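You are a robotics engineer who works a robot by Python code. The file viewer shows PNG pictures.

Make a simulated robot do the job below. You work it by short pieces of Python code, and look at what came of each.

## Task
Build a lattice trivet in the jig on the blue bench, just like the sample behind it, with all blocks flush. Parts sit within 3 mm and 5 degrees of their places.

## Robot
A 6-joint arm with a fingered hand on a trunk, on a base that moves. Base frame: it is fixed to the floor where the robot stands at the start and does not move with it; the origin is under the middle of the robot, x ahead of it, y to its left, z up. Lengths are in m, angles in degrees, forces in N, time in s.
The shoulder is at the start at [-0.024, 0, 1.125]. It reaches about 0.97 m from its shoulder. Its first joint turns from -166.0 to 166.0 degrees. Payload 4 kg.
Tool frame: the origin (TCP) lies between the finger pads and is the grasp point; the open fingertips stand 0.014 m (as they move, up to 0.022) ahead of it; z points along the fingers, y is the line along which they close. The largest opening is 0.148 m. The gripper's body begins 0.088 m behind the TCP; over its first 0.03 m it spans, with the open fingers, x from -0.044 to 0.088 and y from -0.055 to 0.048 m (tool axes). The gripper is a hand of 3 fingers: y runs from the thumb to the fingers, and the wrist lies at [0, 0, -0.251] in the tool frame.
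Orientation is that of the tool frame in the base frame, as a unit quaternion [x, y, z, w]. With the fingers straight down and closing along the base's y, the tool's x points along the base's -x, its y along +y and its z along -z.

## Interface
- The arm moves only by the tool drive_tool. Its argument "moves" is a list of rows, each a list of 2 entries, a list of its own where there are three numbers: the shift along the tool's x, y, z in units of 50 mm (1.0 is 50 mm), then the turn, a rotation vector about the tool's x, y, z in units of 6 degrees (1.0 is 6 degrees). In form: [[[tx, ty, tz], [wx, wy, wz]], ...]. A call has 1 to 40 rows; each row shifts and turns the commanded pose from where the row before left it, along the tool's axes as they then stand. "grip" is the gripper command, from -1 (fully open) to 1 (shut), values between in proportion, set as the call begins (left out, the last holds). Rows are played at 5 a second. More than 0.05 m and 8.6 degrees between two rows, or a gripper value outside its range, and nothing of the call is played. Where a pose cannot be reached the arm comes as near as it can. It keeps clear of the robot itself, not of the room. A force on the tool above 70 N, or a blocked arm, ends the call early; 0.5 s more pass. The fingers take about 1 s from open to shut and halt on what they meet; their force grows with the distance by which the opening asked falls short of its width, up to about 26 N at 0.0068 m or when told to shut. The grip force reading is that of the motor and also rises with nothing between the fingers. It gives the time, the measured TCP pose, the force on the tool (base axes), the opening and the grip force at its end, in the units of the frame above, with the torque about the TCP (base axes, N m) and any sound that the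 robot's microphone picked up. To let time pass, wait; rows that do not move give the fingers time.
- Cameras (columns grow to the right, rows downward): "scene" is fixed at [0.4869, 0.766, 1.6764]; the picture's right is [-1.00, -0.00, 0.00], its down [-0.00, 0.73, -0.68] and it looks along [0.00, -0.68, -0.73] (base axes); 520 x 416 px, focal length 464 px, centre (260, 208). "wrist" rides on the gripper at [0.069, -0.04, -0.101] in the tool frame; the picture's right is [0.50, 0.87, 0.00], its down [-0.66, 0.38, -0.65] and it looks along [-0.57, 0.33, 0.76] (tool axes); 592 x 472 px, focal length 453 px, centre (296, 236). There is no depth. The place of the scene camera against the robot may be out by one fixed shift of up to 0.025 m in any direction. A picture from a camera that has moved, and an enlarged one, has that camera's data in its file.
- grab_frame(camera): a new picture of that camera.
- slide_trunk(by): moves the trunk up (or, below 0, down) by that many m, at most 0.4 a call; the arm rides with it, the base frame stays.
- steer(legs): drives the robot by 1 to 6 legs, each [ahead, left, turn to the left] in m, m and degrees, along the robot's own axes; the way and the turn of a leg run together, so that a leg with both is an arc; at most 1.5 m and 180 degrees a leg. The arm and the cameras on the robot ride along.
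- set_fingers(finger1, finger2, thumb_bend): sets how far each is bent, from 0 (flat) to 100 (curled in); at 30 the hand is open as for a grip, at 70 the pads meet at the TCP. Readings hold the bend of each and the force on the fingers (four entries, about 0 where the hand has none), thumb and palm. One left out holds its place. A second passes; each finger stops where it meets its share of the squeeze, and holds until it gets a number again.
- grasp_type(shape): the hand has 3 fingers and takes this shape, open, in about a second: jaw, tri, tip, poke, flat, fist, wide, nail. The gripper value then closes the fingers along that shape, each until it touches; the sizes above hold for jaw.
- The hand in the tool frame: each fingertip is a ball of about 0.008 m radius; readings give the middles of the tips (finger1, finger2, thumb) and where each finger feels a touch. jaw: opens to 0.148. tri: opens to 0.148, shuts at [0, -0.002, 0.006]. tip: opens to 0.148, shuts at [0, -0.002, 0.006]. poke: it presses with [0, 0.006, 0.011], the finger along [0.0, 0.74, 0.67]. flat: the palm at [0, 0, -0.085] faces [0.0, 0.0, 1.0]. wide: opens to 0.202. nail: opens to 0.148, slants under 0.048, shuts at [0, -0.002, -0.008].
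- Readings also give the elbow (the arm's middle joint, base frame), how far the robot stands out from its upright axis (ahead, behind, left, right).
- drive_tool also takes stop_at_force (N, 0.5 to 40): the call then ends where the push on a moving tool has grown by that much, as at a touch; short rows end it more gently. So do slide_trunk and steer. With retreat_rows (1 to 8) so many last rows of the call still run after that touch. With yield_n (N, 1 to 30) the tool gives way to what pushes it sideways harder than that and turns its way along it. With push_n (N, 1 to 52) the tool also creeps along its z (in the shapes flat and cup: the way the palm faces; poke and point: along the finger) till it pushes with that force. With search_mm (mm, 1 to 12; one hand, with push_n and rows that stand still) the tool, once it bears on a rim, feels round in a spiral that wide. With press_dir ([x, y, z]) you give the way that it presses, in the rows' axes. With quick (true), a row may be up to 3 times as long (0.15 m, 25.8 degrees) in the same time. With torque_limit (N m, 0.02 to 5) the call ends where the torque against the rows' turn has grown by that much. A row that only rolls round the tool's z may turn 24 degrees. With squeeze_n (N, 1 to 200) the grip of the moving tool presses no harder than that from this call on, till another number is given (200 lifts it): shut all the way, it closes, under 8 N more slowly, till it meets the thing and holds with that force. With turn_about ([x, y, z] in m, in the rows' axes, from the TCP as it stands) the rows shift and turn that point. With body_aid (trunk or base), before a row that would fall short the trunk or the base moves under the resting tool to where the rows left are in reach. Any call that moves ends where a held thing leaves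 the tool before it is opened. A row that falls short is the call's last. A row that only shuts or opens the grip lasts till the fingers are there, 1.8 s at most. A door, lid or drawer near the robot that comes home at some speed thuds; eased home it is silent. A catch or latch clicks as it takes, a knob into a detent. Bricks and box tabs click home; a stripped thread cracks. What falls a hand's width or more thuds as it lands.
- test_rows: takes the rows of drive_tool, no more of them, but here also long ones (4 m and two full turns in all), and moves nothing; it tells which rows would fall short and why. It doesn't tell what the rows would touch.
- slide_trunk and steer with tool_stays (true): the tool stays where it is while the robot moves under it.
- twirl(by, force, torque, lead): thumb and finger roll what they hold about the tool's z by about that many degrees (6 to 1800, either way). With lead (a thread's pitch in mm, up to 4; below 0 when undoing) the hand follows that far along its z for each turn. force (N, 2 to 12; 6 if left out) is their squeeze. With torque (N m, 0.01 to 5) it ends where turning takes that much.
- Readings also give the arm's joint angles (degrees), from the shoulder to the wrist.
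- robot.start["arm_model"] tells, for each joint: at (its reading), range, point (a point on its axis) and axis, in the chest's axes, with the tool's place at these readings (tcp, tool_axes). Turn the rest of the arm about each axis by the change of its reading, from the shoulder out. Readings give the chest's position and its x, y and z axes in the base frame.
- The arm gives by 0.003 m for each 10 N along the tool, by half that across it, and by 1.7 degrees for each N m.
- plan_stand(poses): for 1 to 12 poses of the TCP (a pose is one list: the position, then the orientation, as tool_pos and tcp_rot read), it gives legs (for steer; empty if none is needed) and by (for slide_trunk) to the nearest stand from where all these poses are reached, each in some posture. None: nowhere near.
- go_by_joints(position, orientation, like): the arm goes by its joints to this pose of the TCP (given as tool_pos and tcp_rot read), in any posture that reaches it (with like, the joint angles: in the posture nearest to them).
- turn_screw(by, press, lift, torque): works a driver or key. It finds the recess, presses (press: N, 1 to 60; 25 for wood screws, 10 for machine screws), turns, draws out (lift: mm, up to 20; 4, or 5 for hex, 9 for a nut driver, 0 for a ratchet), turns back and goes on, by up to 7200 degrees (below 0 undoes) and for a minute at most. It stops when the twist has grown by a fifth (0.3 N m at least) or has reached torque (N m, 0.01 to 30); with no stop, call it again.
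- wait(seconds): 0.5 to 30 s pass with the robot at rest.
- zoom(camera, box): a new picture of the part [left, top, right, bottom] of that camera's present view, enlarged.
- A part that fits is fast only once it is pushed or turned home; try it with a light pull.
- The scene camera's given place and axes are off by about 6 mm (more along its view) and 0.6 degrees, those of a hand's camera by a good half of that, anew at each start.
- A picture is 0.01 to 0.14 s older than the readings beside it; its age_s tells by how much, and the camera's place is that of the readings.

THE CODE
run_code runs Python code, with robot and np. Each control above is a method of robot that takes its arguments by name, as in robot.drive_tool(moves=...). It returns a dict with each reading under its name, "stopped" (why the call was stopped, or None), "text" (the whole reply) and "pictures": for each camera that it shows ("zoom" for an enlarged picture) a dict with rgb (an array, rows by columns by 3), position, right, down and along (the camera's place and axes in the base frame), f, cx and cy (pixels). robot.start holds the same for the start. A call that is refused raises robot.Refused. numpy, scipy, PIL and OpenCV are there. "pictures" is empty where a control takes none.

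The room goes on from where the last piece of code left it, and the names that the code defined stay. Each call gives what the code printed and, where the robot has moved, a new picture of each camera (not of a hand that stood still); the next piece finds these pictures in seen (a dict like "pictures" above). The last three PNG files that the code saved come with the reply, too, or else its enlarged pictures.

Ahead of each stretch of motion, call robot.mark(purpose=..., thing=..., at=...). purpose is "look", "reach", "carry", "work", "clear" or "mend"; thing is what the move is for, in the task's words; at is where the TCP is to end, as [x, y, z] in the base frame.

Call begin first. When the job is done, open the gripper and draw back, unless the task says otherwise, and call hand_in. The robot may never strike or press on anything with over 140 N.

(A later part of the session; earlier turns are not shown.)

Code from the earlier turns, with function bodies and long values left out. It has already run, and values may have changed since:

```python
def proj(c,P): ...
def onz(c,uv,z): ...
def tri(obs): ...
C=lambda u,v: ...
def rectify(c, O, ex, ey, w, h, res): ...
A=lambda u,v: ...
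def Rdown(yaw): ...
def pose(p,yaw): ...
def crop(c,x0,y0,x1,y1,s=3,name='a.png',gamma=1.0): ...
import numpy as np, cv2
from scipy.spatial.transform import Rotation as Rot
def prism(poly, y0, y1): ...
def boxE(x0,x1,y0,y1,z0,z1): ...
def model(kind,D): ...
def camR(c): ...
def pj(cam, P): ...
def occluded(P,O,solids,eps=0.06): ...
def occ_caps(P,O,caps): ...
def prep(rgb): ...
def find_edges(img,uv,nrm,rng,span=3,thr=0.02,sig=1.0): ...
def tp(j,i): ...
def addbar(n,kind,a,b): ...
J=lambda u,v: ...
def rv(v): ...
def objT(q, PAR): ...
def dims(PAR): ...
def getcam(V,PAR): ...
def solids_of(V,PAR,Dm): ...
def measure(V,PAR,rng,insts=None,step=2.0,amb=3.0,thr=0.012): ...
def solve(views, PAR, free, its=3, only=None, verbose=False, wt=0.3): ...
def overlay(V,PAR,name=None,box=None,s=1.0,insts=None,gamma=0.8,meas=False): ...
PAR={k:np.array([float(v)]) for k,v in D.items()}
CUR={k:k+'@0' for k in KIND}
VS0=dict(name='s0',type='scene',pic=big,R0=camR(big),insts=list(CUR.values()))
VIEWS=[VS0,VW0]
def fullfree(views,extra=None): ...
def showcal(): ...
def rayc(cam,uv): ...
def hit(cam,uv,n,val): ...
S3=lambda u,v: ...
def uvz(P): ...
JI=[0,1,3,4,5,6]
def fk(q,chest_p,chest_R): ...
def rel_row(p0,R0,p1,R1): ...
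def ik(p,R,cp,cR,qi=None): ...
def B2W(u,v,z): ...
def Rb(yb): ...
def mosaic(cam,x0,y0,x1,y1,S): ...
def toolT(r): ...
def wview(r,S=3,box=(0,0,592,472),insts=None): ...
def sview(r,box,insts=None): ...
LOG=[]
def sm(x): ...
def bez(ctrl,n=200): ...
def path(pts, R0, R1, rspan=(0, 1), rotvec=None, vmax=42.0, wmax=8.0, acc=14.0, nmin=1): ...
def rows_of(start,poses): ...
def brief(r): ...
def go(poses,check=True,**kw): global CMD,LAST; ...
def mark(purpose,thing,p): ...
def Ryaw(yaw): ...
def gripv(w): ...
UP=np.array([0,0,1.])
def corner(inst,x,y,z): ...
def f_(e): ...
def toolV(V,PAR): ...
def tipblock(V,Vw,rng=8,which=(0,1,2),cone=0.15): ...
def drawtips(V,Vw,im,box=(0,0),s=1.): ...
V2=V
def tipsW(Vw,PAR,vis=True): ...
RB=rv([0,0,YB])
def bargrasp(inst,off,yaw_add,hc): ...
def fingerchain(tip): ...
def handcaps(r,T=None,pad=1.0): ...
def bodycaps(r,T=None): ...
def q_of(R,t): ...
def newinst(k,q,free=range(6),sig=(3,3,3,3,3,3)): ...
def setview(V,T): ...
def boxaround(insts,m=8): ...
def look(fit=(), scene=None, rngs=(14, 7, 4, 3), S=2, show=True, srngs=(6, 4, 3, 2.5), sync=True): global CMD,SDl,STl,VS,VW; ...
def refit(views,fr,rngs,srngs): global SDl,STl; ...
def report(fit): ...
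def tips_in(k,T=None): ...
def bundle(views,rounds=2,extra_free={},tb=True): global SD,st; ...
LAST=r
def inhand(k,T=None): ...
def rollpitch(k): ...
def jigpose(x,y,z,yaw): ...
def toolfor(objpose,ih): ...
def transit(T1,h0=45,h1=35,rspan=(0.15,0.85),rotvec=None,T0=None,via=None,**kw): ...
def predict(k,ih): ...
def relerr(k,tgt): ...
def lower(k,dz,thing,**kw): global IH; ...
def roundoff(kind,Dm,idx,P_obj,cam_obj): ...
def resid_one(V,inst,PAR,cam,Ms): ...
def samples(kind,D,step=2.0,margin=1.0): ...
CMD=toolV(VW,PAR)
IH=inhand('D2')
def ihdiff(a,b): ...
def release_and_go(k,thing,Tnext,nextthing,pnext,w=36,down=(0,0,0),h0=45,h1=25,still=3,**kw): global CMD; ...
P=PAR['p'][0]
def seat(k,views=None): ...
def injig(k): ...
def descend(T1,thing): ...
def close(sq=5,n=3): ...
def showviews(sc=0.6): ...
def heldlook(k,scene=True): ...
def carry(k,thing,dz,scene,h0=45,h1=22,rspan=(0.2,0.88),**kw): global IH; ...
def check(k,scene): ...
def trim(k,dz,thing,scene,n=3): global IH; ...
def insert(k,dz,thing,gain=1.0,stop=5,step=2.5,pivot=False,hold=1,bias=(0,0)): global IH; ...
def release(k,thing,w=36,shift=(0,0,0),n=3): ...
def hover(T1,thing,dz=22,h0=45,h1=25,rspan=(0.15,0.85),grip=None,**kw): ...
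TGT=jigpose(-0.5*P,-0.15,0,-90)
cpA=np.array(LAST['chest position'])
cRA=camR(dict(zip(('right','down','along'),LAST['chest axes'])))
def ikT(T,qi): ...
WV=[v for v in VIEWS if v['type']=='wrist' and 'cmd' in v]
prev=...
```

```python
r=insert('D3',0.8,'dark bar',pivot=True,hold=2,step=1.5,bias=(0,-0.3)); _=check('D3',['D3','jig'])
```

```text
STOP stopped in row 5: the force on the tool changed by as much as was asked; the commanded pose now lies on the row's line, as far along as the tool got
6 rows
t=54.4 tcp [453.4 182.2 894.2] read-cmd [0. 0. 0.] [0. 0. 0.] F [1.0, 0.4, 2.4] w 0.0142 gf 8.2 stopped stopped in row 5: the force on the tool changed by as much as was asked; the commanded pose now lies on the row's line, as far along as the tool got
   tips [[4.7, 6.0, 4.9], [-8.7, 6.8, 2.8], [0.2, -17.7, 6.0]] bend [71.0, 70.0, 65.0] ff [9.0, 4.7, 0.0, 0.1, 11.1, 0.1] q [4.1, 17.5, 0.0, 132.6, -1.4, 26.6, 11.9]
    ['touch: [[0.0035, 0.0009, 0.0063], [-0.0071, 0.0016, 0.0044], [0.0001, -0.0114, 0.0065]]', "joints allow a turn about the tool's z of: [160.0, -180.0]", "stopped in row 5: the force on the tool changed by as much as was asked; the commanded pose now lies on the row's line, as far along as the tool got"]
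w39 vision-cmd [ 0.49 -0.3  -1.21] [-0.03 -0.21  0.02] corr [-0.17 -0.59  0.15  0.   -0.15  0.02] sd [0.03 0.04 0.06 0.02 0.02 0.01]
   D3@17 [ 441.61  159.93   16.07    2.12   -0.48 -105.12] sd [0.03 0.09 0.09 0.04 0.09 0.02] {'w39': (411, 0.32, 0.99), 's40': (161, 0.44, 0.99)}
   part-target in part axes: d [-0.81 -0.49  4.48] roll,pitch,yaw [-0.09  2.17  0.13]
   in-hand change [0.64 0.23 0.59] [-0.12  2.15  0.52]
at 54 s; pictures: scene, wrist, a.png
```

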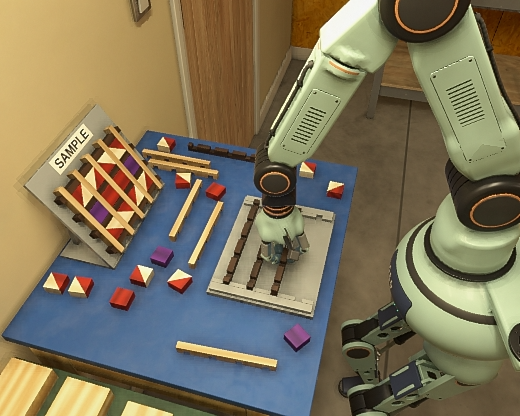

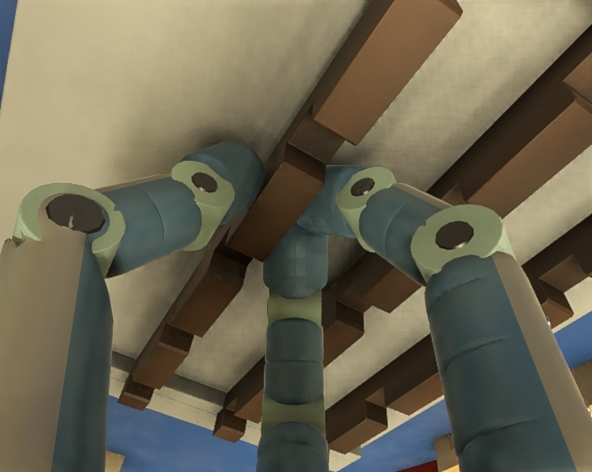

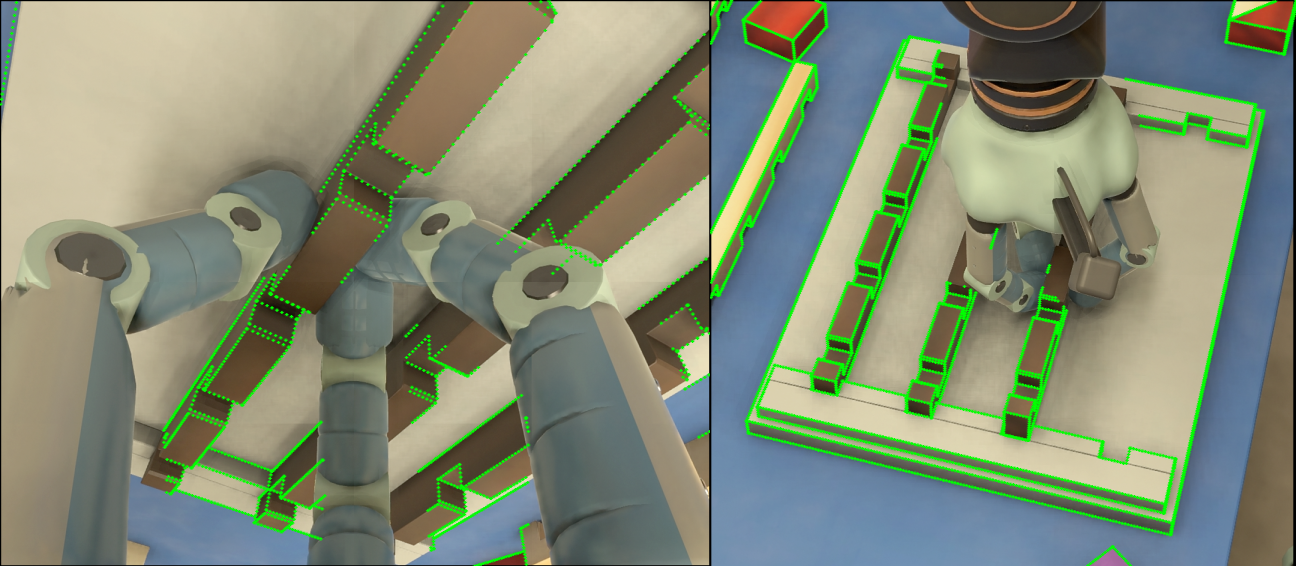

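```python
def reinsert(k,dz,thing,lift=1.5,pivot=True,bias=(0,0),step=1.5,stop=5):
    global IH
    IH=inhand(k); ih=IH
    if pivot:
        Ro,to=objT(PAR[CUR[k]],PAR); e=np.degrees(Rot.from_matrix(TGT[0].T@Ro).as_rotvec())
        g=np.array([0,-5,5.5]); dR=rv(IH[0][:,1]*-e[1]); ih=(dR@IH[0],g+dR@(IH[1]-g))
    T1=toolfor((TGT[0],TGT[1]+UP*dz),ih); a=CMD[0]; b=T1[0]+RB@np.r_[bias,0]; z0=a[2]+lift
    n=max(1,int(np.ceil((z0-b[2])/step)))
    poses=[(np.r_[(a[:2]*.6+b[:2]*.4),z0],T1[1]),(np.r_[b[:2],z0],T1[1])]+[(np.r_[b[:2],z0+(b[2]-z0)*(j+1)/n],T1[1]) for j in range(n)]
    mark('carry',thing,b); r=go(poses,stop_at_force=stop,check=False); IH=ih; return r
r=reinsert('D3',0.8,'dark bar',lift=1.3,bias=(0,-0.2),stop=7); _=check('D3',['D3','jig'])
```

```text
STOP stopped in row 6: the force on the tool changed by as much as was asked; the commanded pose now lies on the row's line, as far along as the tool got
6 rows
t=56.3 tcp [453.2 181.4 892.9] read-cmd [0. 0. 0.] [0. 0. 0.] F [0.5, -0.5, 1.6] w 0.0142 gf 8.0 stopped stopped in row 6: the force on the tool changed by as much as was asked; the commanded pose now lies on the row's line, as far along as the tool got
   tips [[4.7, 6.0, 4.9], [-9.3, 6.8, 3.3], [0.2, -17.7, 6.0]] bend [71.0, 69.0, 65.0] ff [9.0, 4.5, 0.0, 0.0, 11.4, 0.1] q [4.3, 17.6, 0.0, 132.5, -1.4, 26.6, 11.8]
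    ['touch: [[0.0039, 0.0015, 0.0062], [-0.0085, 0.0024, 0.004], [0.0, -0.0108, 0.0059]]', "joints allow a turn about the tool's z of: [160.0, -180.0]", "stopped in row 6: the force on the tool changed by as much as was asked; the commanded pose now lies on the row's line, as far along as the tool got"]
w41 vision-cmd [ 1.64 -0.29 -0.06] [-0.04 -0.23  0.01] corr [ 0.86 -0.09  0.5  -0.08 -0.12  0.04] sd [0.03 0.04 0.06 0.02 0.02 0.01]
   D3@18 [ 442.31  159.21   16.06    2.1    -0.53 -105.55] sd [0.03 0.08 0.08 0.04 0.09 0.02] {'w41': (401, 0.31, 0.99), 's42': (169, 0.39, 0.96)}
   part-target in part axes: d [-0.3   0.38  4.47] roll,pitch,yaw [-0.05  2.17 -0.3 ]
   in-hand change [ 0.48 -0.21  0.79] [ 0.03  2.18 -0.42]
at 56 s; pictures: scene, wrist, a.png
```

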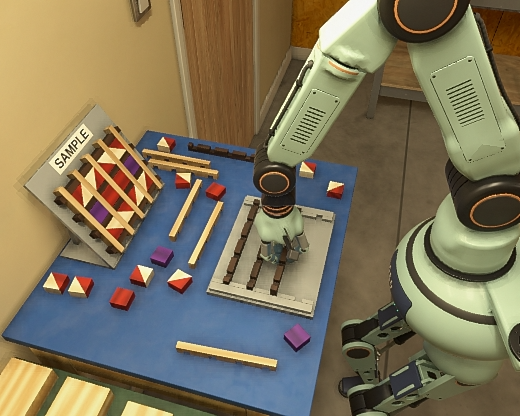

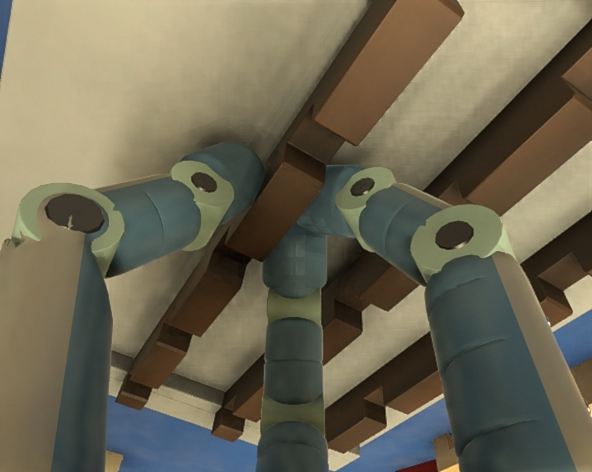

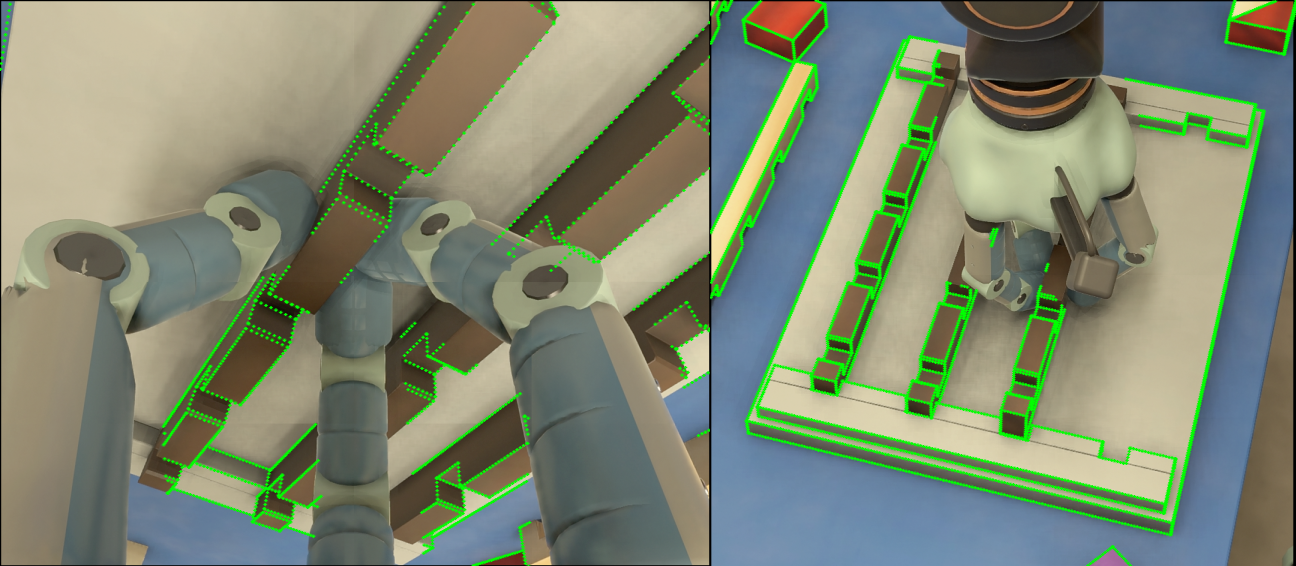

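```python
IH=inhand('D3'); a,Ra=CMD; Ub=RB[:,0]; Vb=RB[:,1]
poses=[(a-Ub*0.5-UP*0.2,rv([0,0,.2])@Ra),(a-Ub*1.0-UP*0.5,rv([0,0,.45])@Ra),(a-Ub*1.1-UP*1.2,rv([0,0,.45])@Ra),(a-Ub*0.7-UP*2.6-Vb*.1,rv([0,0,.3])@Ra),(a-Ub*0.5-UP*4.2-Vb*.2,rv([0,0,.3])@Ra)]
mark('carry','dark bar',poses[-1][0]); go(poses,stop_at_force=8,check=False); _=check('D3',['D3','jig'])
```

```text
5 rows
t=57.6 tcp [452.5 181.4 889. ] read-cmd [-1.8  0.3  0.4] [-0.13  0.09  0.18] F [2.8, 0.3, 0.6] w 0.0141 gf 8.1 stopped None
   tips [[4.7, 6.0, 4.9], [-9.0, 6.8, 4.1], [0.2, -17.6, 6.6]] bend [71.0, 69.0, 65.0] ff [9.7, 4.9, 0.0, 0.1, 10.0, 0.0] q [4.2, 18.0, 0.0, 132.8, -1.6, 25.8, 11.5]
    ['touch: [[0.0041, 0.0008, 0.0066], [-0.0084, 0.0021, 0.0046], [-0.0004, -0.0118, 0.0052]]', "joints allow a turn about the tool's z of: [160.0, -180.0]"]
w43 vision-cmd [-0.36  0.03  0.47] [-0.   -0.01  0.2 ] corr [ 1.12 -0.39  0.43 -0.06 -0.12  0.08] sd [0.03 0.05 0.06 0.02 0.02 0.01]
   D3@19 [ 441.64  158.8    12.76    0.55   -0.11 -105.3 ] sd [0.03 0.1  0.1  0.05 0.09 0.02] {'w43': (389, 0.26, 1.0), 's44': (161, 0.37, 0.98)}
   part-target in part axes: d [ 0.27 -0.16  1.17] roll,pitch,yaw [-0.04  0.56 -0.05]
   in-hand change [-0.27  0.07 -0.43] [ 0.01 -1.61 -0.25]
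at 58 s; pictures: scene, wrist, a.png
```

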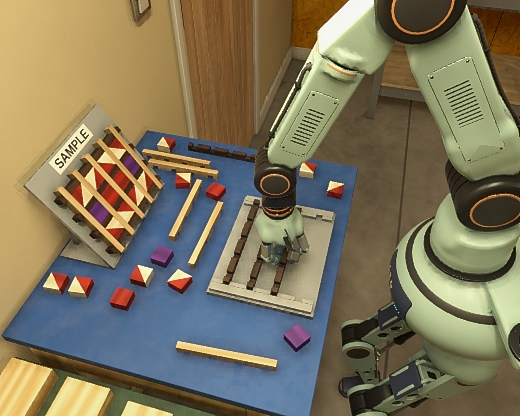

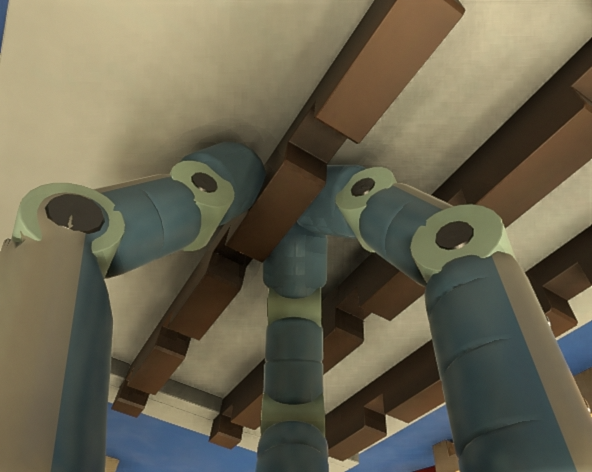

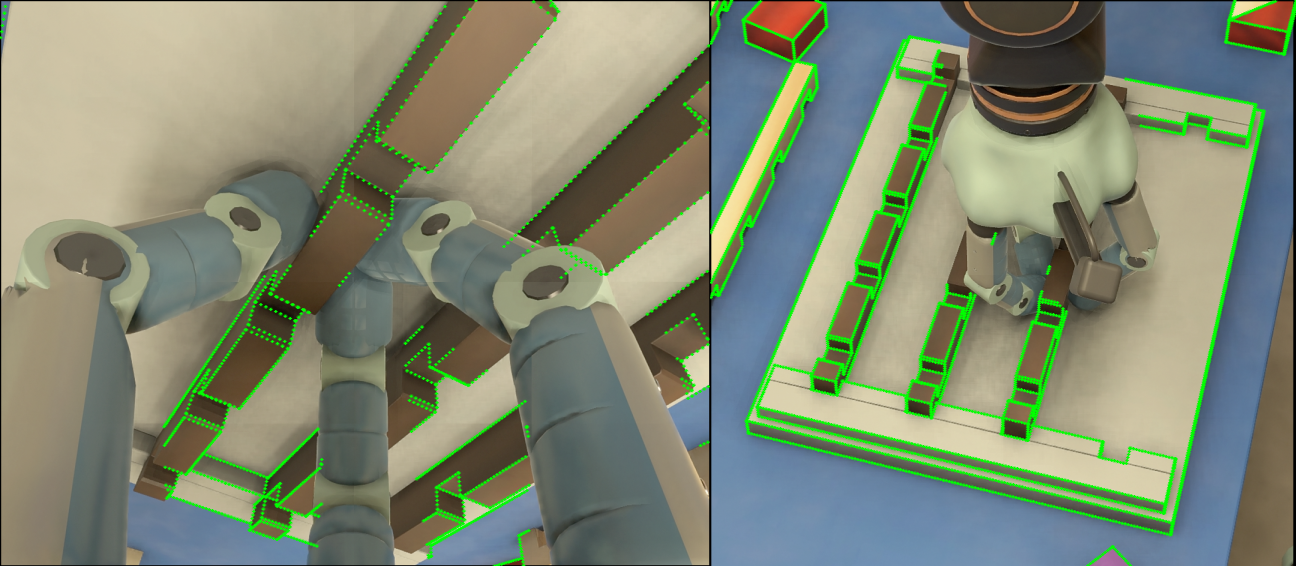

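```python
release('D3','dark bar',shift=(0.3,0,1.0))
G=bargrasp('D4@0',-24,0,12.0); hover(G,'dark bar')
T=look(fit=['D3'],scene=['D3','jig','D4'],rngs=(24,14,8,4,3)); relerr('D3',TGT); seat('D3'); print(tips_in('D4'))
```

```text
3 rows
t=58.6 tcp [452.8 180.4 889.5] read-cmd [-1.4 -0.6 -0.6] [-0.13  0.1  -0.02] F [-0.4, -0.2, 0.5] w 0.0385 gf 0.1 stopped None
   tips [[23.2, 14.1, 4.9], [-22.3, 13.2, 6.5], [0.2, -27.2, 5.0]] bend [60.0, 61.0, 60.0] ff [0.0, 0.0, 0.0, 0.1, 0.0, 0.0] q [4.4, 18.1, 0.0, 132.7, -1.5, 25.8, 11.3]
    ['mean force: [0.77, 0.61, 0.1]', "joints allow a turn about the tool's z of: [160.0, -180.0]"]
18 rows
t=62.6 tcp [ 556.4 -160.4  901.1] read-cmd [-1.8 -1.8  1.6] [-0.11  0.02 -0.13] F [-0.1, 0.7, 0.5] w 0.0364 gf 0.2 stopped None
   tips [[22.0, 12.9, 6.2], [-22.3, 13.2, 6.5], [-0.4, -26.2, 6.1]] bend [60.0, 60.0, 60.0] ff [0.1, 0.1, 0.1, 0.0, 0.0, 0.0] q [40.5, 40.6, 0.0, 86.3, 6.5, 47.5, -118.8]
    ["joints allow a turn about the tool's z of: [290.0, -50.0]"]
w45 vision-cmd [-0.68 -1.56  0.15] [-0.16 -0.01 -0.16] corr [ 2.29 -1.32 -0.12  0.03 -0.12 -0.06] sd [0.04 0.02 0.06 0.02 0.02 0.01]
   D3@20 [ 441.63  158.46   11.16   -0.04    0.15 -105.29] sd [0.13 1.02 1.28 0.15 0.32 0.03] {'s46': (315, 0.23, 0.98)}
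   part-target in part axes: d [ 0.6  -0.08 -0.43] roll,pitch,yaw [-0.14 -0.08 -0.03]
seated D3@20 [-25.18  -0.4   -0.     0.     0.   -90.03] {'s46': (423, 0.24, 0.98)}
[[-46.2  16.1  33.9]
 [ -1.9  16.2  33.6]
 [-23.9 -23.1  34.1]]
at 63 s; pictures: scene, wrist, a.png
```

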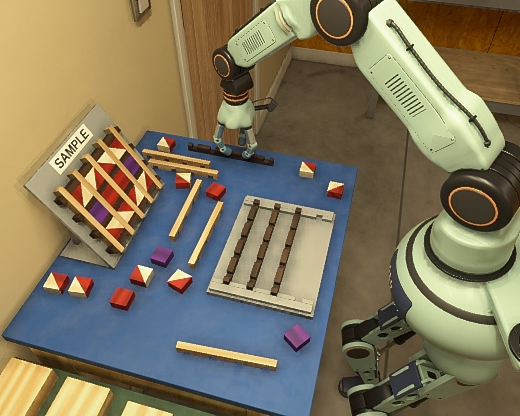

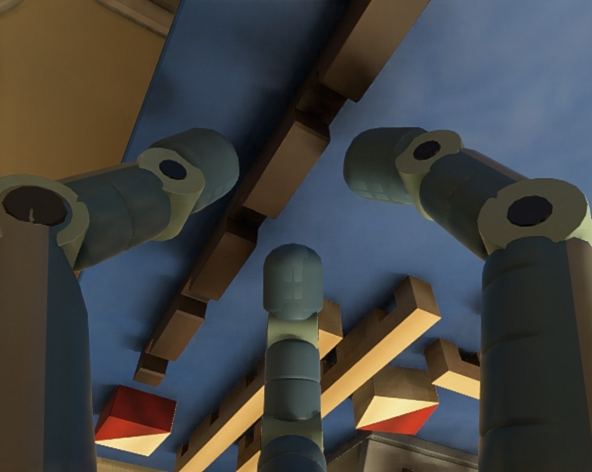

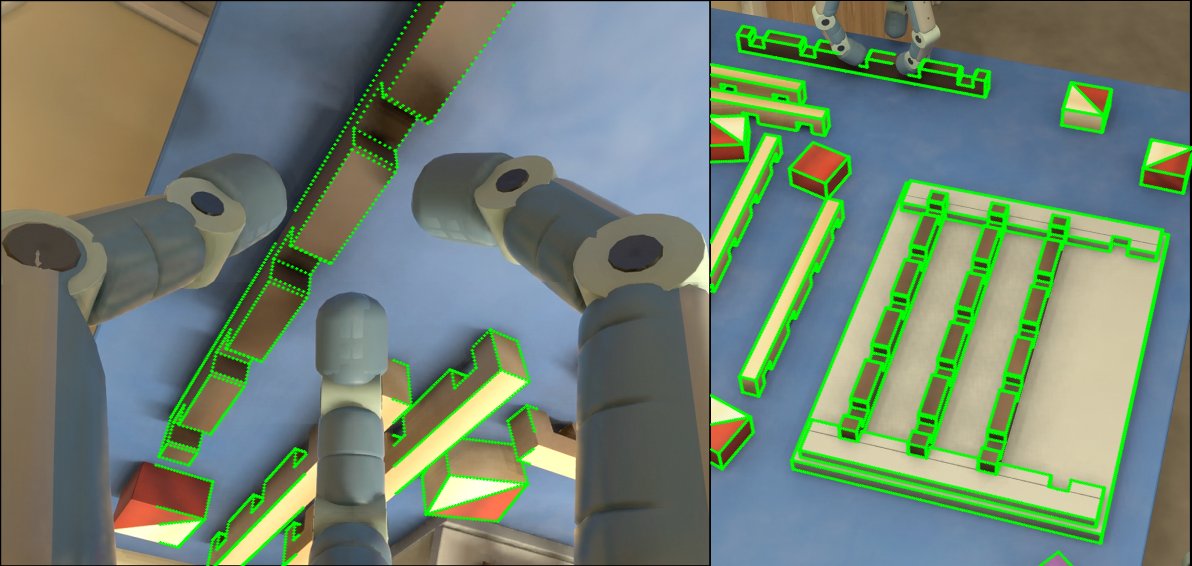

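```python
G=bargrasp('D4@0',-24,0,12.0); descend(G,'dark bar'); close(8,n=6); heldlook('D4')
TGT0=jigpose(-1.5*P,0,0,-90); TGT=TGT0
def cornerpose(T0,C,gap,dx,dy,z,pitch,roll):
    # C: leading bottom corner in the part's frame; gap: play to the two walls; dx,dy: offsets past the walls
    R0_,t0_=T0; C=np.array(C,float); sx,sy=np.sign(C[:2]); Rn=R0_@rv([-roll*sy,pitch*sx,0])
    cw=t0_+R0_@(C+np.array([sx*(gap[0]+dx),sy*(gap[1]+dy),z])); return Rn,cw-Rn@C
Cd=[PAR['Ld'][0]/2,PAR['w'][0]/2,0]; gd=(0.55,0.53)
TGT=cornerpose(TGT0,Cd,gd,-1.6,-1.6,15.5,-0.4,9)
_=carry('D4','dark bar',0,['D4','jig'],h0=50)
```

```text
4 rows
t=63.6 tcp [ 556.3 -158.2  877.2] read-cmd [-1.9  0.4 -0.3] [ 0.36  0.07 -0.13] F [0.6, -0.5, 0.2] w 0.0364 gf 0.1 stopped None
   tips [[22.0, 12.9, 6.2], [-22.3, 13.2, 6.5], [-0.4, -26.2, 6.1]] bend [60.0, 60.0, 60.0] ff [0.1, 0.1, 0.0, 0.1, 0.1, 0.0] q [40.3, 42.8, 0.0, 86.2, 7.2, 45.7, -119.2]
    ["joints allow a turn about the tool's z of: [290.0, -50.0]"]
6 rows
t=65.6 tcp [ 556.4 -158.1  877.5] read-cmd [-1.8  0.5 -0. ] [ 0.34 -0.05 -0.13] F [0.0, -0.7, -0.3] w 0.013 gf 8.0 stopped None
   tips [[8.2, 5.6, 4.7], [-8.2, 5.2, 4.4], [0.0, -16.8, 5.7]] bend [70.0, 70.0, 65.0] ff [4.8, 5.3, 0.1, 0.0, 8.9, 0.0] q [40.3, 42.7, 0.0, 86.3, 7.2, 45.6, -119.2]
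    ['mean force: [0.21, -0.06, 0.16]', 'touch: [[0.007, 0.0025, 0.0049], [-0.0057, 0.0024, 0.0044], [-0.0004, -0.0121, 0.0057]]', "joints allow a turn about the tool's z of: [290.0, -50.0]"]
w47 vision-cmd [0.4  0.09 0.05] [ 0.28 -0.06 -0.2 ] corr [ 2.35 -0.77  0.28 -0.07 -0.16 -0.07] sd [0.07 0.07 0.08 0.03 0.03 0.02]
   D4@21 [ 580.46 -169.39    0.4     3.73   -0.98  -15.57] sd [0.04 0.06 0.05 0.1  0.04 0.02] {'w47': (407, 0.65, 0.93), 's48': (333, 0.3, 0.97)}
   moved [ 0.48  0.39  0.4   3.73 -0.98  0.18] pitch(+x end up) -0.05 roll(+y side up) 3.86 tips [[-32.2, 11.1, 12.2], [-15.8, 10.6, 12.6], [-24.1, -11.4, 12.6]]
20 rows
t=70.1 tcp [404.8 196.3 901. ] read-cmd [-2.4  1.6 -1.8] [0.16 0.12 0.34] F [-0.6, -0.3, 0.0] w 0.0147 gf 8.0 stopped None
   tips [[6.0, 5.6, 3.7], [-5.9, 5.6, 4.4], [-0.1, -18.1, 6.0]] bend [70.0, 71.0, 65.0] ff [6.3, 6.5, 0.0, 0.1, 8.7, 0.1] q [4.7, 16.1, 0.0, 134.9, 4.4, 34.3, 6.6]
    ['touch: [[0.0061, 0.0031, 0.0052], [-0.004, 0.0027, 0.0061], [0.0001, -0.0118, 0.0061]]', "joints allow a turn about the tool's z of: [160.0, -180.0]"]
w49 vision-cmd [-1.62  0.82 -1.14] [0.2  0.28 0.4 ] corr [ 1.14  0.32  0.76 -0.01  0.04  0.07] sd [0.02 0.05 0.06 0.02 0.03 0.01]
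   D4@22 [ 390.94  174.71   24.99    4.48    7.66 -105.4 ] sd [0.03 0.11 0.12 0.04 0.09 0.01] {'w49': (410, 0.32, 0.98), 's50': (202, 0.26, 0.97)}
   part-target in part axes: d [-0.55 -1.73 -2.58] roll,pitch,yaw [0.43 2.7  0.07]
   in-hand change [ 0.21 -0.15  1.2 ] [ 0.75  2.64 -0.33]
at 70 s; pictures: scene, wrist, a.png
```

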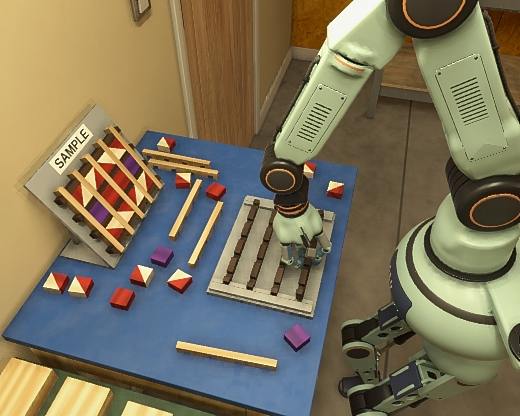

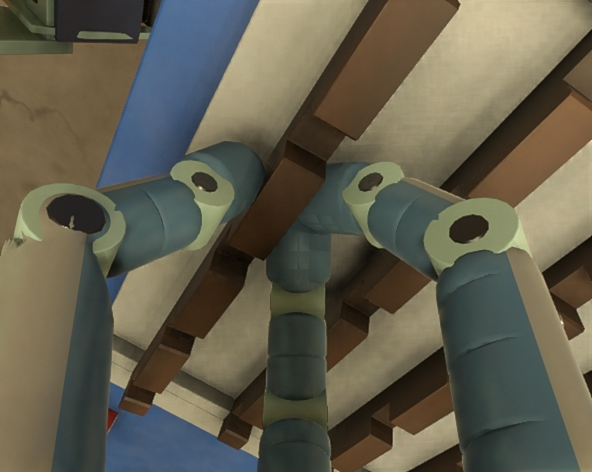

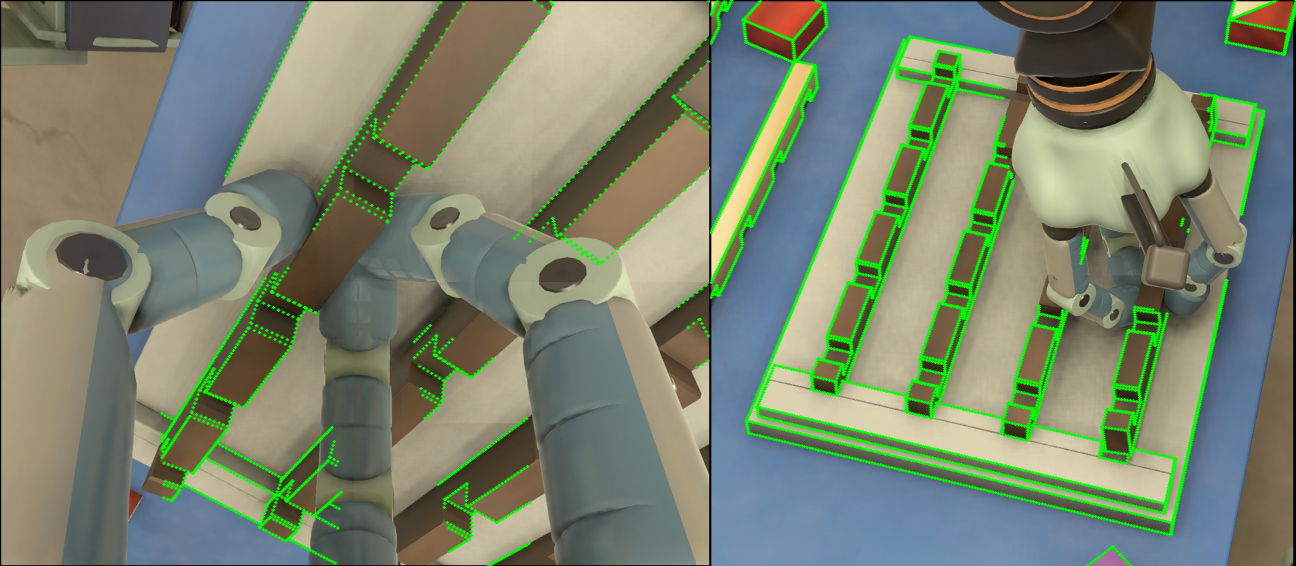

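```python
def cornerstate(k,T0,C,gap):
    Ro,to=objT(PAR[CUR[k]],PAR); C=np.array(C,float); s=np.sign(C[:2]); d=T0[0].T@(to+Ro@C-T0[1])-C; e=np.degrees(Rot.from_matrix(T0[0].T@Ro).as_rotvec())
    out=np.r_[d[:2]*s-gap,d[2],e[1]*s[0],-e[0]*s[1],e[2]]; print('   corner dx,dy,z,pitch,roll,yaw',out.round(2)); return out
def guided(k,thing,T0,C,gap,steps,stop=10,off=(0,0,0)):
    global IH
    IH=inhand(k); poses=[toolfor(cornerpose(T0,C,gap,*s),IH) for s in steps]; poses=[(p+np.array(off),R_) for p,R_ in poses]
    mark('carry',thing,poses[-1][0]); return go(poses,stop_at_force=stop)
cornerstate('D4',TGT0,Cd,gd)
guided('D4','dark bar',TGT0,Cd,gd,[(-1.0,-2.4,7.2,1.7,8.6),(0.3,-1.4,7.0,1.0,8.6),(0.4,-1.2,6.8,.4,8.6),(0.3,-0.9,6.5,0,8.4),(0.1,-0.1,6.1,0,7),(0,-0.2,4.6,0,4.5),(-0.1,-0.5,2.8,0,2),(-0.2,-0.8,1.2,0,0)])
TGT=TGT0; _=check('D4',['D4','jig'])
```

```text
corner dx,dy,z,pitch,roll,yaw [-2.24 -4.41  7.72  2.3   8.57 -0.14]
8 rows
t=72.2 tcp [404.9 194.8 891. ] read-cmd [-0.6  0.5  1.4] [-0.21 -0.24 -0.31] F [2.4, 0.1, 0.3] w 0.0153 gf 8.1 stopped None
   tips [[6.7, 7.1, 3.1], [-6.6, 6.7, 2.9], [-0.8, -16.2, 5.6]] bend [70.0, 71.0, 65.0] ff [7.1, 7.3, 0.0, 0.0, 7.6, 0.0] q [1.9, 14.0, 0.0, 141.3, -4.1, 21.6, 17.6]
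    ['touch: [[0.0035, 0.0028, 0.0064], [-0.0043, 0.0028, 0.0054], [-0.0002, -0.012, 0.0052]]', "joints allow a turn about the tool's z of: [150.0, -190.0]"]
w51 vision-cmd [-0.35 -0.17  1.03] [-0.14 -0.09 -0.35] corr [ 0.58  0.26  0.31 -0.    0.16  0.08] sd [0.03 0.05 0.05 0.02 0.02 0.01]
   D4@23 [ 393.17  171.96   13.54    0.81   -0.05 -105.3 ] sd [0.03 0.11 0.11 0.04 0.09 0.02] {'w51': (425, 0.33, 0.99), 's52': (128, 0.32, 0.98)}
   part-target in part axes: d [ 0.48 -0.28  1.95] roll,pitch,yaw [-0.16  0.8  -0.05]
   in-hand change [0.14 0.41 0.28] [-0.29  0.91  0.3 ]
at 72 s; pictures: scene, wrist, a.png
```

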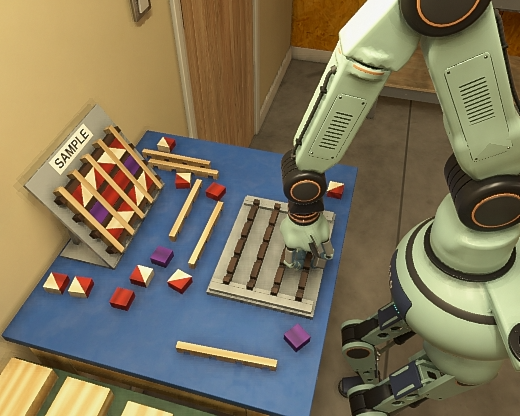

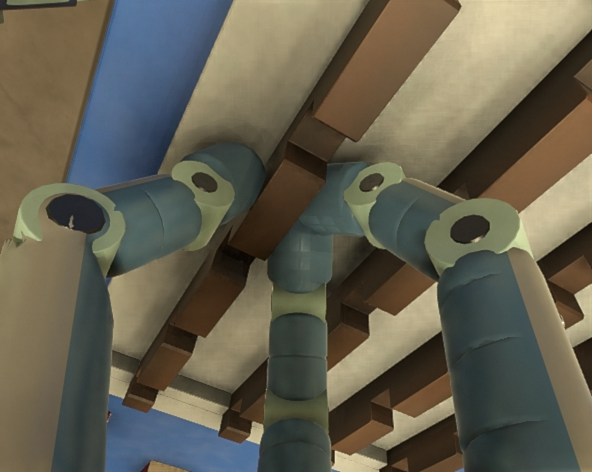

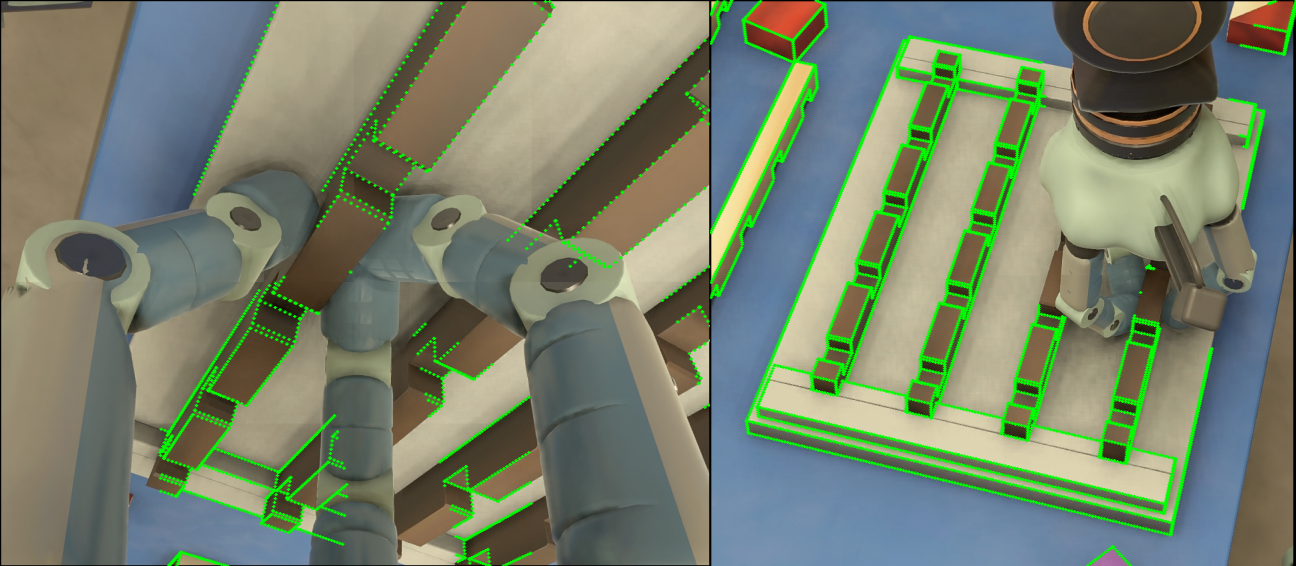

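```python
YB=PAR['jig@0'][5]; RB=rv([0,0,YB])
release('D4','dark bar',shift=(0.3,0,0.5))
G=bargrasp('L2@0',0,180,13.5); print(np.degrees(Rot.from_matrix(G[1]@CMD[1].T).as_rotvec())); hover(G,'light bar',h0=35,h1=20)
T=look(fit=['D4'],scene=['D4','jig','L2'],rngs=(24,14,8,4,3)); relerr('D4',TGT); seat('D4'); print(tips_in('L2'))
# sample stand and wall for clearance checks
cs=getcam(VS0,PAR); zt=PAR['zt'][0]
bl=uvz(hit(cs,A(575,1028),[0,0,1],zt+6)); tl=uvz(hit(cs,A(50,541),RB[:,1],bl[1])); tr=uvz(hit(cs,A(485,47),[0,0,1],tl[2])); print(bl,tl,tr)
sl=(tl-bl)/np.linalg.norm(tl-bl); sn=np.array([-sl[2],0,sl[0]]); print('lean',np.degrees(np.arctan2(sl[0],sl[2])))
for uv in [A(646,912),A(873,537),A(271,541),A(569,174),A(580,897),A(853,470)]:
    Pp=uvz(hit(cs,uv,RB@sn,sn@bl+19.5)); print(Pp.round(0),round((Pp-bl)@sl))
for nm,uv,z in [('baseBL',A(262,958),zt+6),('baseFR',A(888,523),zt+6),('benchBR',A(785,207),zt),('wall',S3(876,178),0),('wall',S3(778,400),0)]: print(nm,uvz(hit(cs,uv,[0,0,1],z)).round(0))
for k in CUR: print(k,uvz(np.r_[PAR[CUR[k]][:2],0])[:2].round(0),(PAR[CUR[k]][5]-YB).round(1),end='; ')
```

```text
3 rows
t=73.5 tcp [405.6 195.4 890.8] read-cmd [ 0.1  1.4 -0.3] [-0.07 -0.15  0.04] F [-0.7, 0.6, -0.3] w 0.0373 gf 0.0 stopped None
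   tips [[22.9, 13.5, 5.0], [-21.8, 12.9, 4.6], [0.0, -25.4, 6.1]] bend [61.0, 61.0, 60.0] ff [0.1, 0.0, 0.0, 0.0, 0.0, 0.2] q [1.8, 14.0, 0.0, 141.2, -4.0, 21.8, 17.8]
    ['mean force: [0.28, 0.11, -0.13]', "joints allow a turn about the tool's z of: [150.0, -190.0]"]
[ 1.5584 -4.8054 -0.4935]
10 rows
t=75.8 tcp [624.5 105.8 899.4] read-cmd [ 0.2  2.3 -1.6] [ 0.16 -0.02 -0.03] F [-0.4, 0.5, 0.4] w 0.0373 gf 0.1 stopped None
   tips [[22.9, 13.5, 5.0], [-21.8, 12.9, 4.6], [0.0, -25.4, 6.1]] bend [61.0, 61.0, 60.0] ff [0.1, 0.1, 0.0, 0.0, 0.1, 0.0] q [12.0, 32.4, 0.0, 99.6, 2.5, 40.7, 2.4]
    ["joints allow a turn about the tool's z of: [170.0, -170.0]"]
w53 vision-cmd [2.08 0.85 0.24] [ 0.12  0.07 -0.  ] corr [ 2.08  0.41  0.76 -0.09 -0.   -0.05] sd [0.02 0.04 0.04 0.02 0.02 0.01]
   D4@24 [ 393.39  172.52   12.09    0.09    0.27 -105.28] sd [0.19 1.   1.3  0.12 0.17 0.02] {'s54': (348, 0.19, 0.97)}
   part-target in part axes: d [-0.12 -0.22  0.5 ] roll,pitch,yaw [-0.28  0.01 -0.02]
seated D4@24 [-75.27  -0.26  -0.     0.     0.   -90.03] {'s54': (347, 0.31, 0.97)}
[[ 24.3 -20.   36.8]
 [-20.4 -19.4  37.1]
 [  1.4  18.9  35.7]]
[734.7008 402.9026 865.5105] [ 858.6462  402.9026 1075.9844] [ 859.0814  131.2041 1075.9844]
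lean 30.493284446622535
[723. 361. 885.] 11
[723. 161. 884.] 10
[ 818.  360. 1046.] 198
[ 818.  159. 1046.] 198
[736. 376. 907.] 36
[735. 145. 904.] 33
baseBL [859. 405. 866.]
baseFR [730. 135. 866.]
benchBR [867. -57. 860.]
wall [  853. -2049.     0.]
wall [  852. -1187.     0.]
D1 [434. 269.] -90.0; D2 [485. 269.] -89.9; D3 [384. 269.] -90.0; D4 [334. 270.] -90.0; L1 [437. 530.] 4.0; L2 [570. 264.] 89.0; L3 [643. 206.] 91.0; L4 [703.  77.] 0.8; L5 [735.  46.] -0.4; B1 [824. 472.] -175.6; B2 [771. 467.] -172.8; B3 [662. 409.] -2.2; B4 [580. 401.] 73.7; B5 [686. 118.] 18.2; B6 [783.  -2.] -182.6; B7 [393.  -4.] -179.6; B8 [313.  50.] 88.6; R1 [676. 470.] 0.5; R2 [595. 133.] -14.1; P1 [642. 351.] -6.3; P2 [320. 460.] -36.0; jig [410. 270.] 0.0;
at 76 s; pictures: scene, wrist, a.png
```

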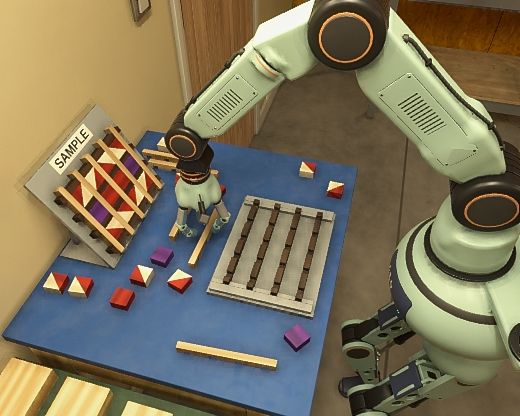

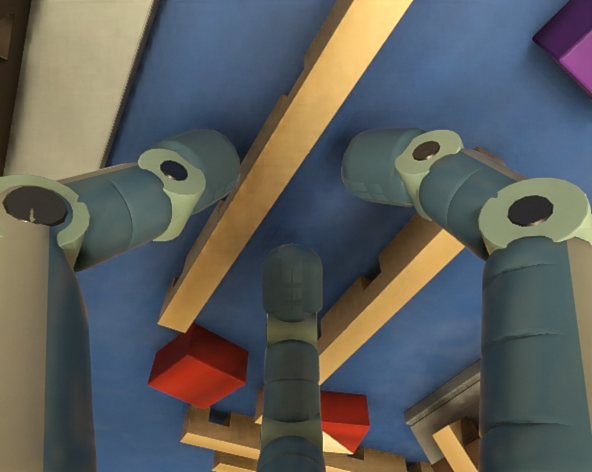

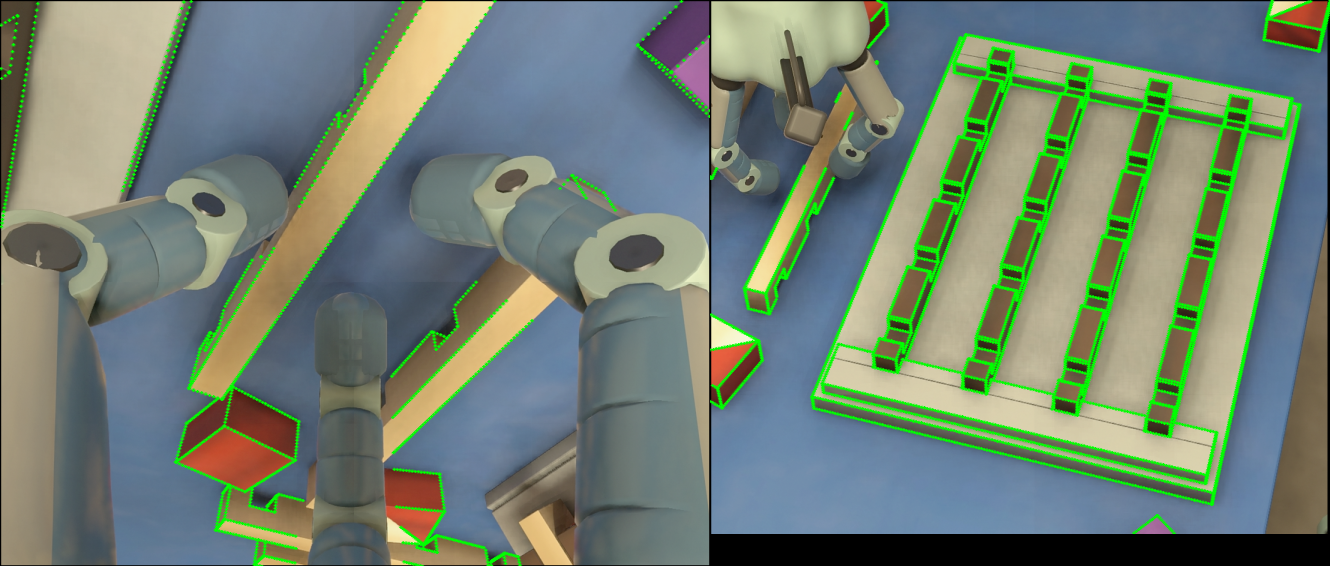

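```python
VO=-0.47
G=bargrasp('L2@0',0,180,13.0); descend(G,'light bar'); close(6,n=6); heldlook('L2')
TGT=jigpose(0,P+VO,0,180)
_=carry('L2','light bar',23.5,['L2','jig'],h0=45,h1=20)
```

```text
4 rows
t=77.1 tcp [620.7 105.  877.1] read-cmd [-3.6  1.5 -1.4] [-0.48  0.07  0.14] F [-0.1, -0.2, -0.4] w 0.0373 gf 0.0 stopped None
   tips [[22.9, 13.5, 5.0], [-21.8, 12.9, 4.6], [0.0, -25.4, 6.1]] bend [61.0, 61.0, 60.0] ff [0.0, 0.0, 0.0, 0.1, 0.0, 0.0] q [11.8, 34.5, 0.0, 100.6, 1.8, 37.3, 3.0]
    ["joints allow a turn about the tool's z of: [170.0, -170.0]"]
6 rows
t=79.0 tcp [620.7 105.  877.3] read-cmd [-3.6  1.5 -1.2] [-0.48  0.07  0.14] F [0.6, 0.0, 0.4] w 0.015 gf 6.0 stopped None
   tips [[8.6, 8.1, 5.2], [-10.3, 7.6, 4.3], [0.3, -16.8, 5.6]] bend [69.0, 68.0, 66.0] ff [3.5, 3.4, 0.0, 0.0, 6.8, 0.0] q [11.8, 34.5, 0.0, 100.6, 1.8, 37.4, 3.1]
    ['mean force: [-0.1, 0.18, 0.08]', 'touch: [[0.0096, 0.0017, 0.0049], [-0.0098, 0.0023, 0.0052], [0.0004, -0.0108, 0.0056]]', "joints allow a turn about the tool's z of: [170.0, -170.0]"]
w55 vision-cmd [-1.66  1.1  -1.47] [-0.4  -0.05  0.02] corr [-0.98  0.65 -0.02 -0.    0.03  0.01] sd [0.03 0.04 0.05 0.02 0.03 0.01]
   L2@25 [618.79 105.33   1.09  -0.99  -4.08  74.44] sd [0.03 0.17 0.17 0.07 0.1  0.03] {'w55': (301, 0.14, 1.0), 's56': (175, 0.26, 0.97)}
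   moved [-0.95  0.46  1.09 -0.99 -4.08  0.68] pitch(+x end up) 0.14 roll(+y side up) -4.20 tips [[8.9, -12.9, 10.3], [-10.0, -12.3, 11.4], [0.9, 12.0, 11.7]]
18 rows
t=83.0 tcp [477.3 204.9 912.7] read-cmd [-2.8 -0.6  2. ] [0.3  0.07 0.03] F [0.1, -0.6, -0.4] w 0.0143 gf 6.2 stopped None
   tips [[10.3, 6.7, 5.2], [-10.5, 7.3, 5.0], [0.3, -16.8, 5.6]] bend [68.0, 68.0, 66.0] ff [4.3, 3.8, 0.1, 0.1, 8.1, 0.0] q [-1.3, 15.3, 0.0, 131.0, -8.6, 27.0, -65.1]
    ['touch: [[0.01, 0.0009, 0.0055], [-0.0099, 0.0007, 0.0051], [0.0006, -0.0112, 0.0056]]', "joints allow a turn about the tool's z of: [230.0, -110.0]"]
w57 vision-cmd [-0.94 -2.19  0.95] [0.42 0.01 0.07] corr [-0.26 -0.37 -0.34  0.16 -0.04  0.04] sd [0.02 0.03 0.03 0.02 0.01 0.01]
   L2@26 [478.58 197.55  34.85  -0.55  -0.05 164.62] sd [0.06 0.04 0.05 0.1  0.04 0.02] {'w57': (283, 0.32, 0.99), 's58': (173, 0.21, 0.98)}
   part-target in part axes: d [-0.23  2.95 23.26] roll,pitch,yaw [ 0.52  0.2  -0.12]
   in-hand change [-0.59 -0.62  1.2 ] [ 0.92  0.32 -0.19]
at 83 s; pictures: scene, wrist, a.png
```

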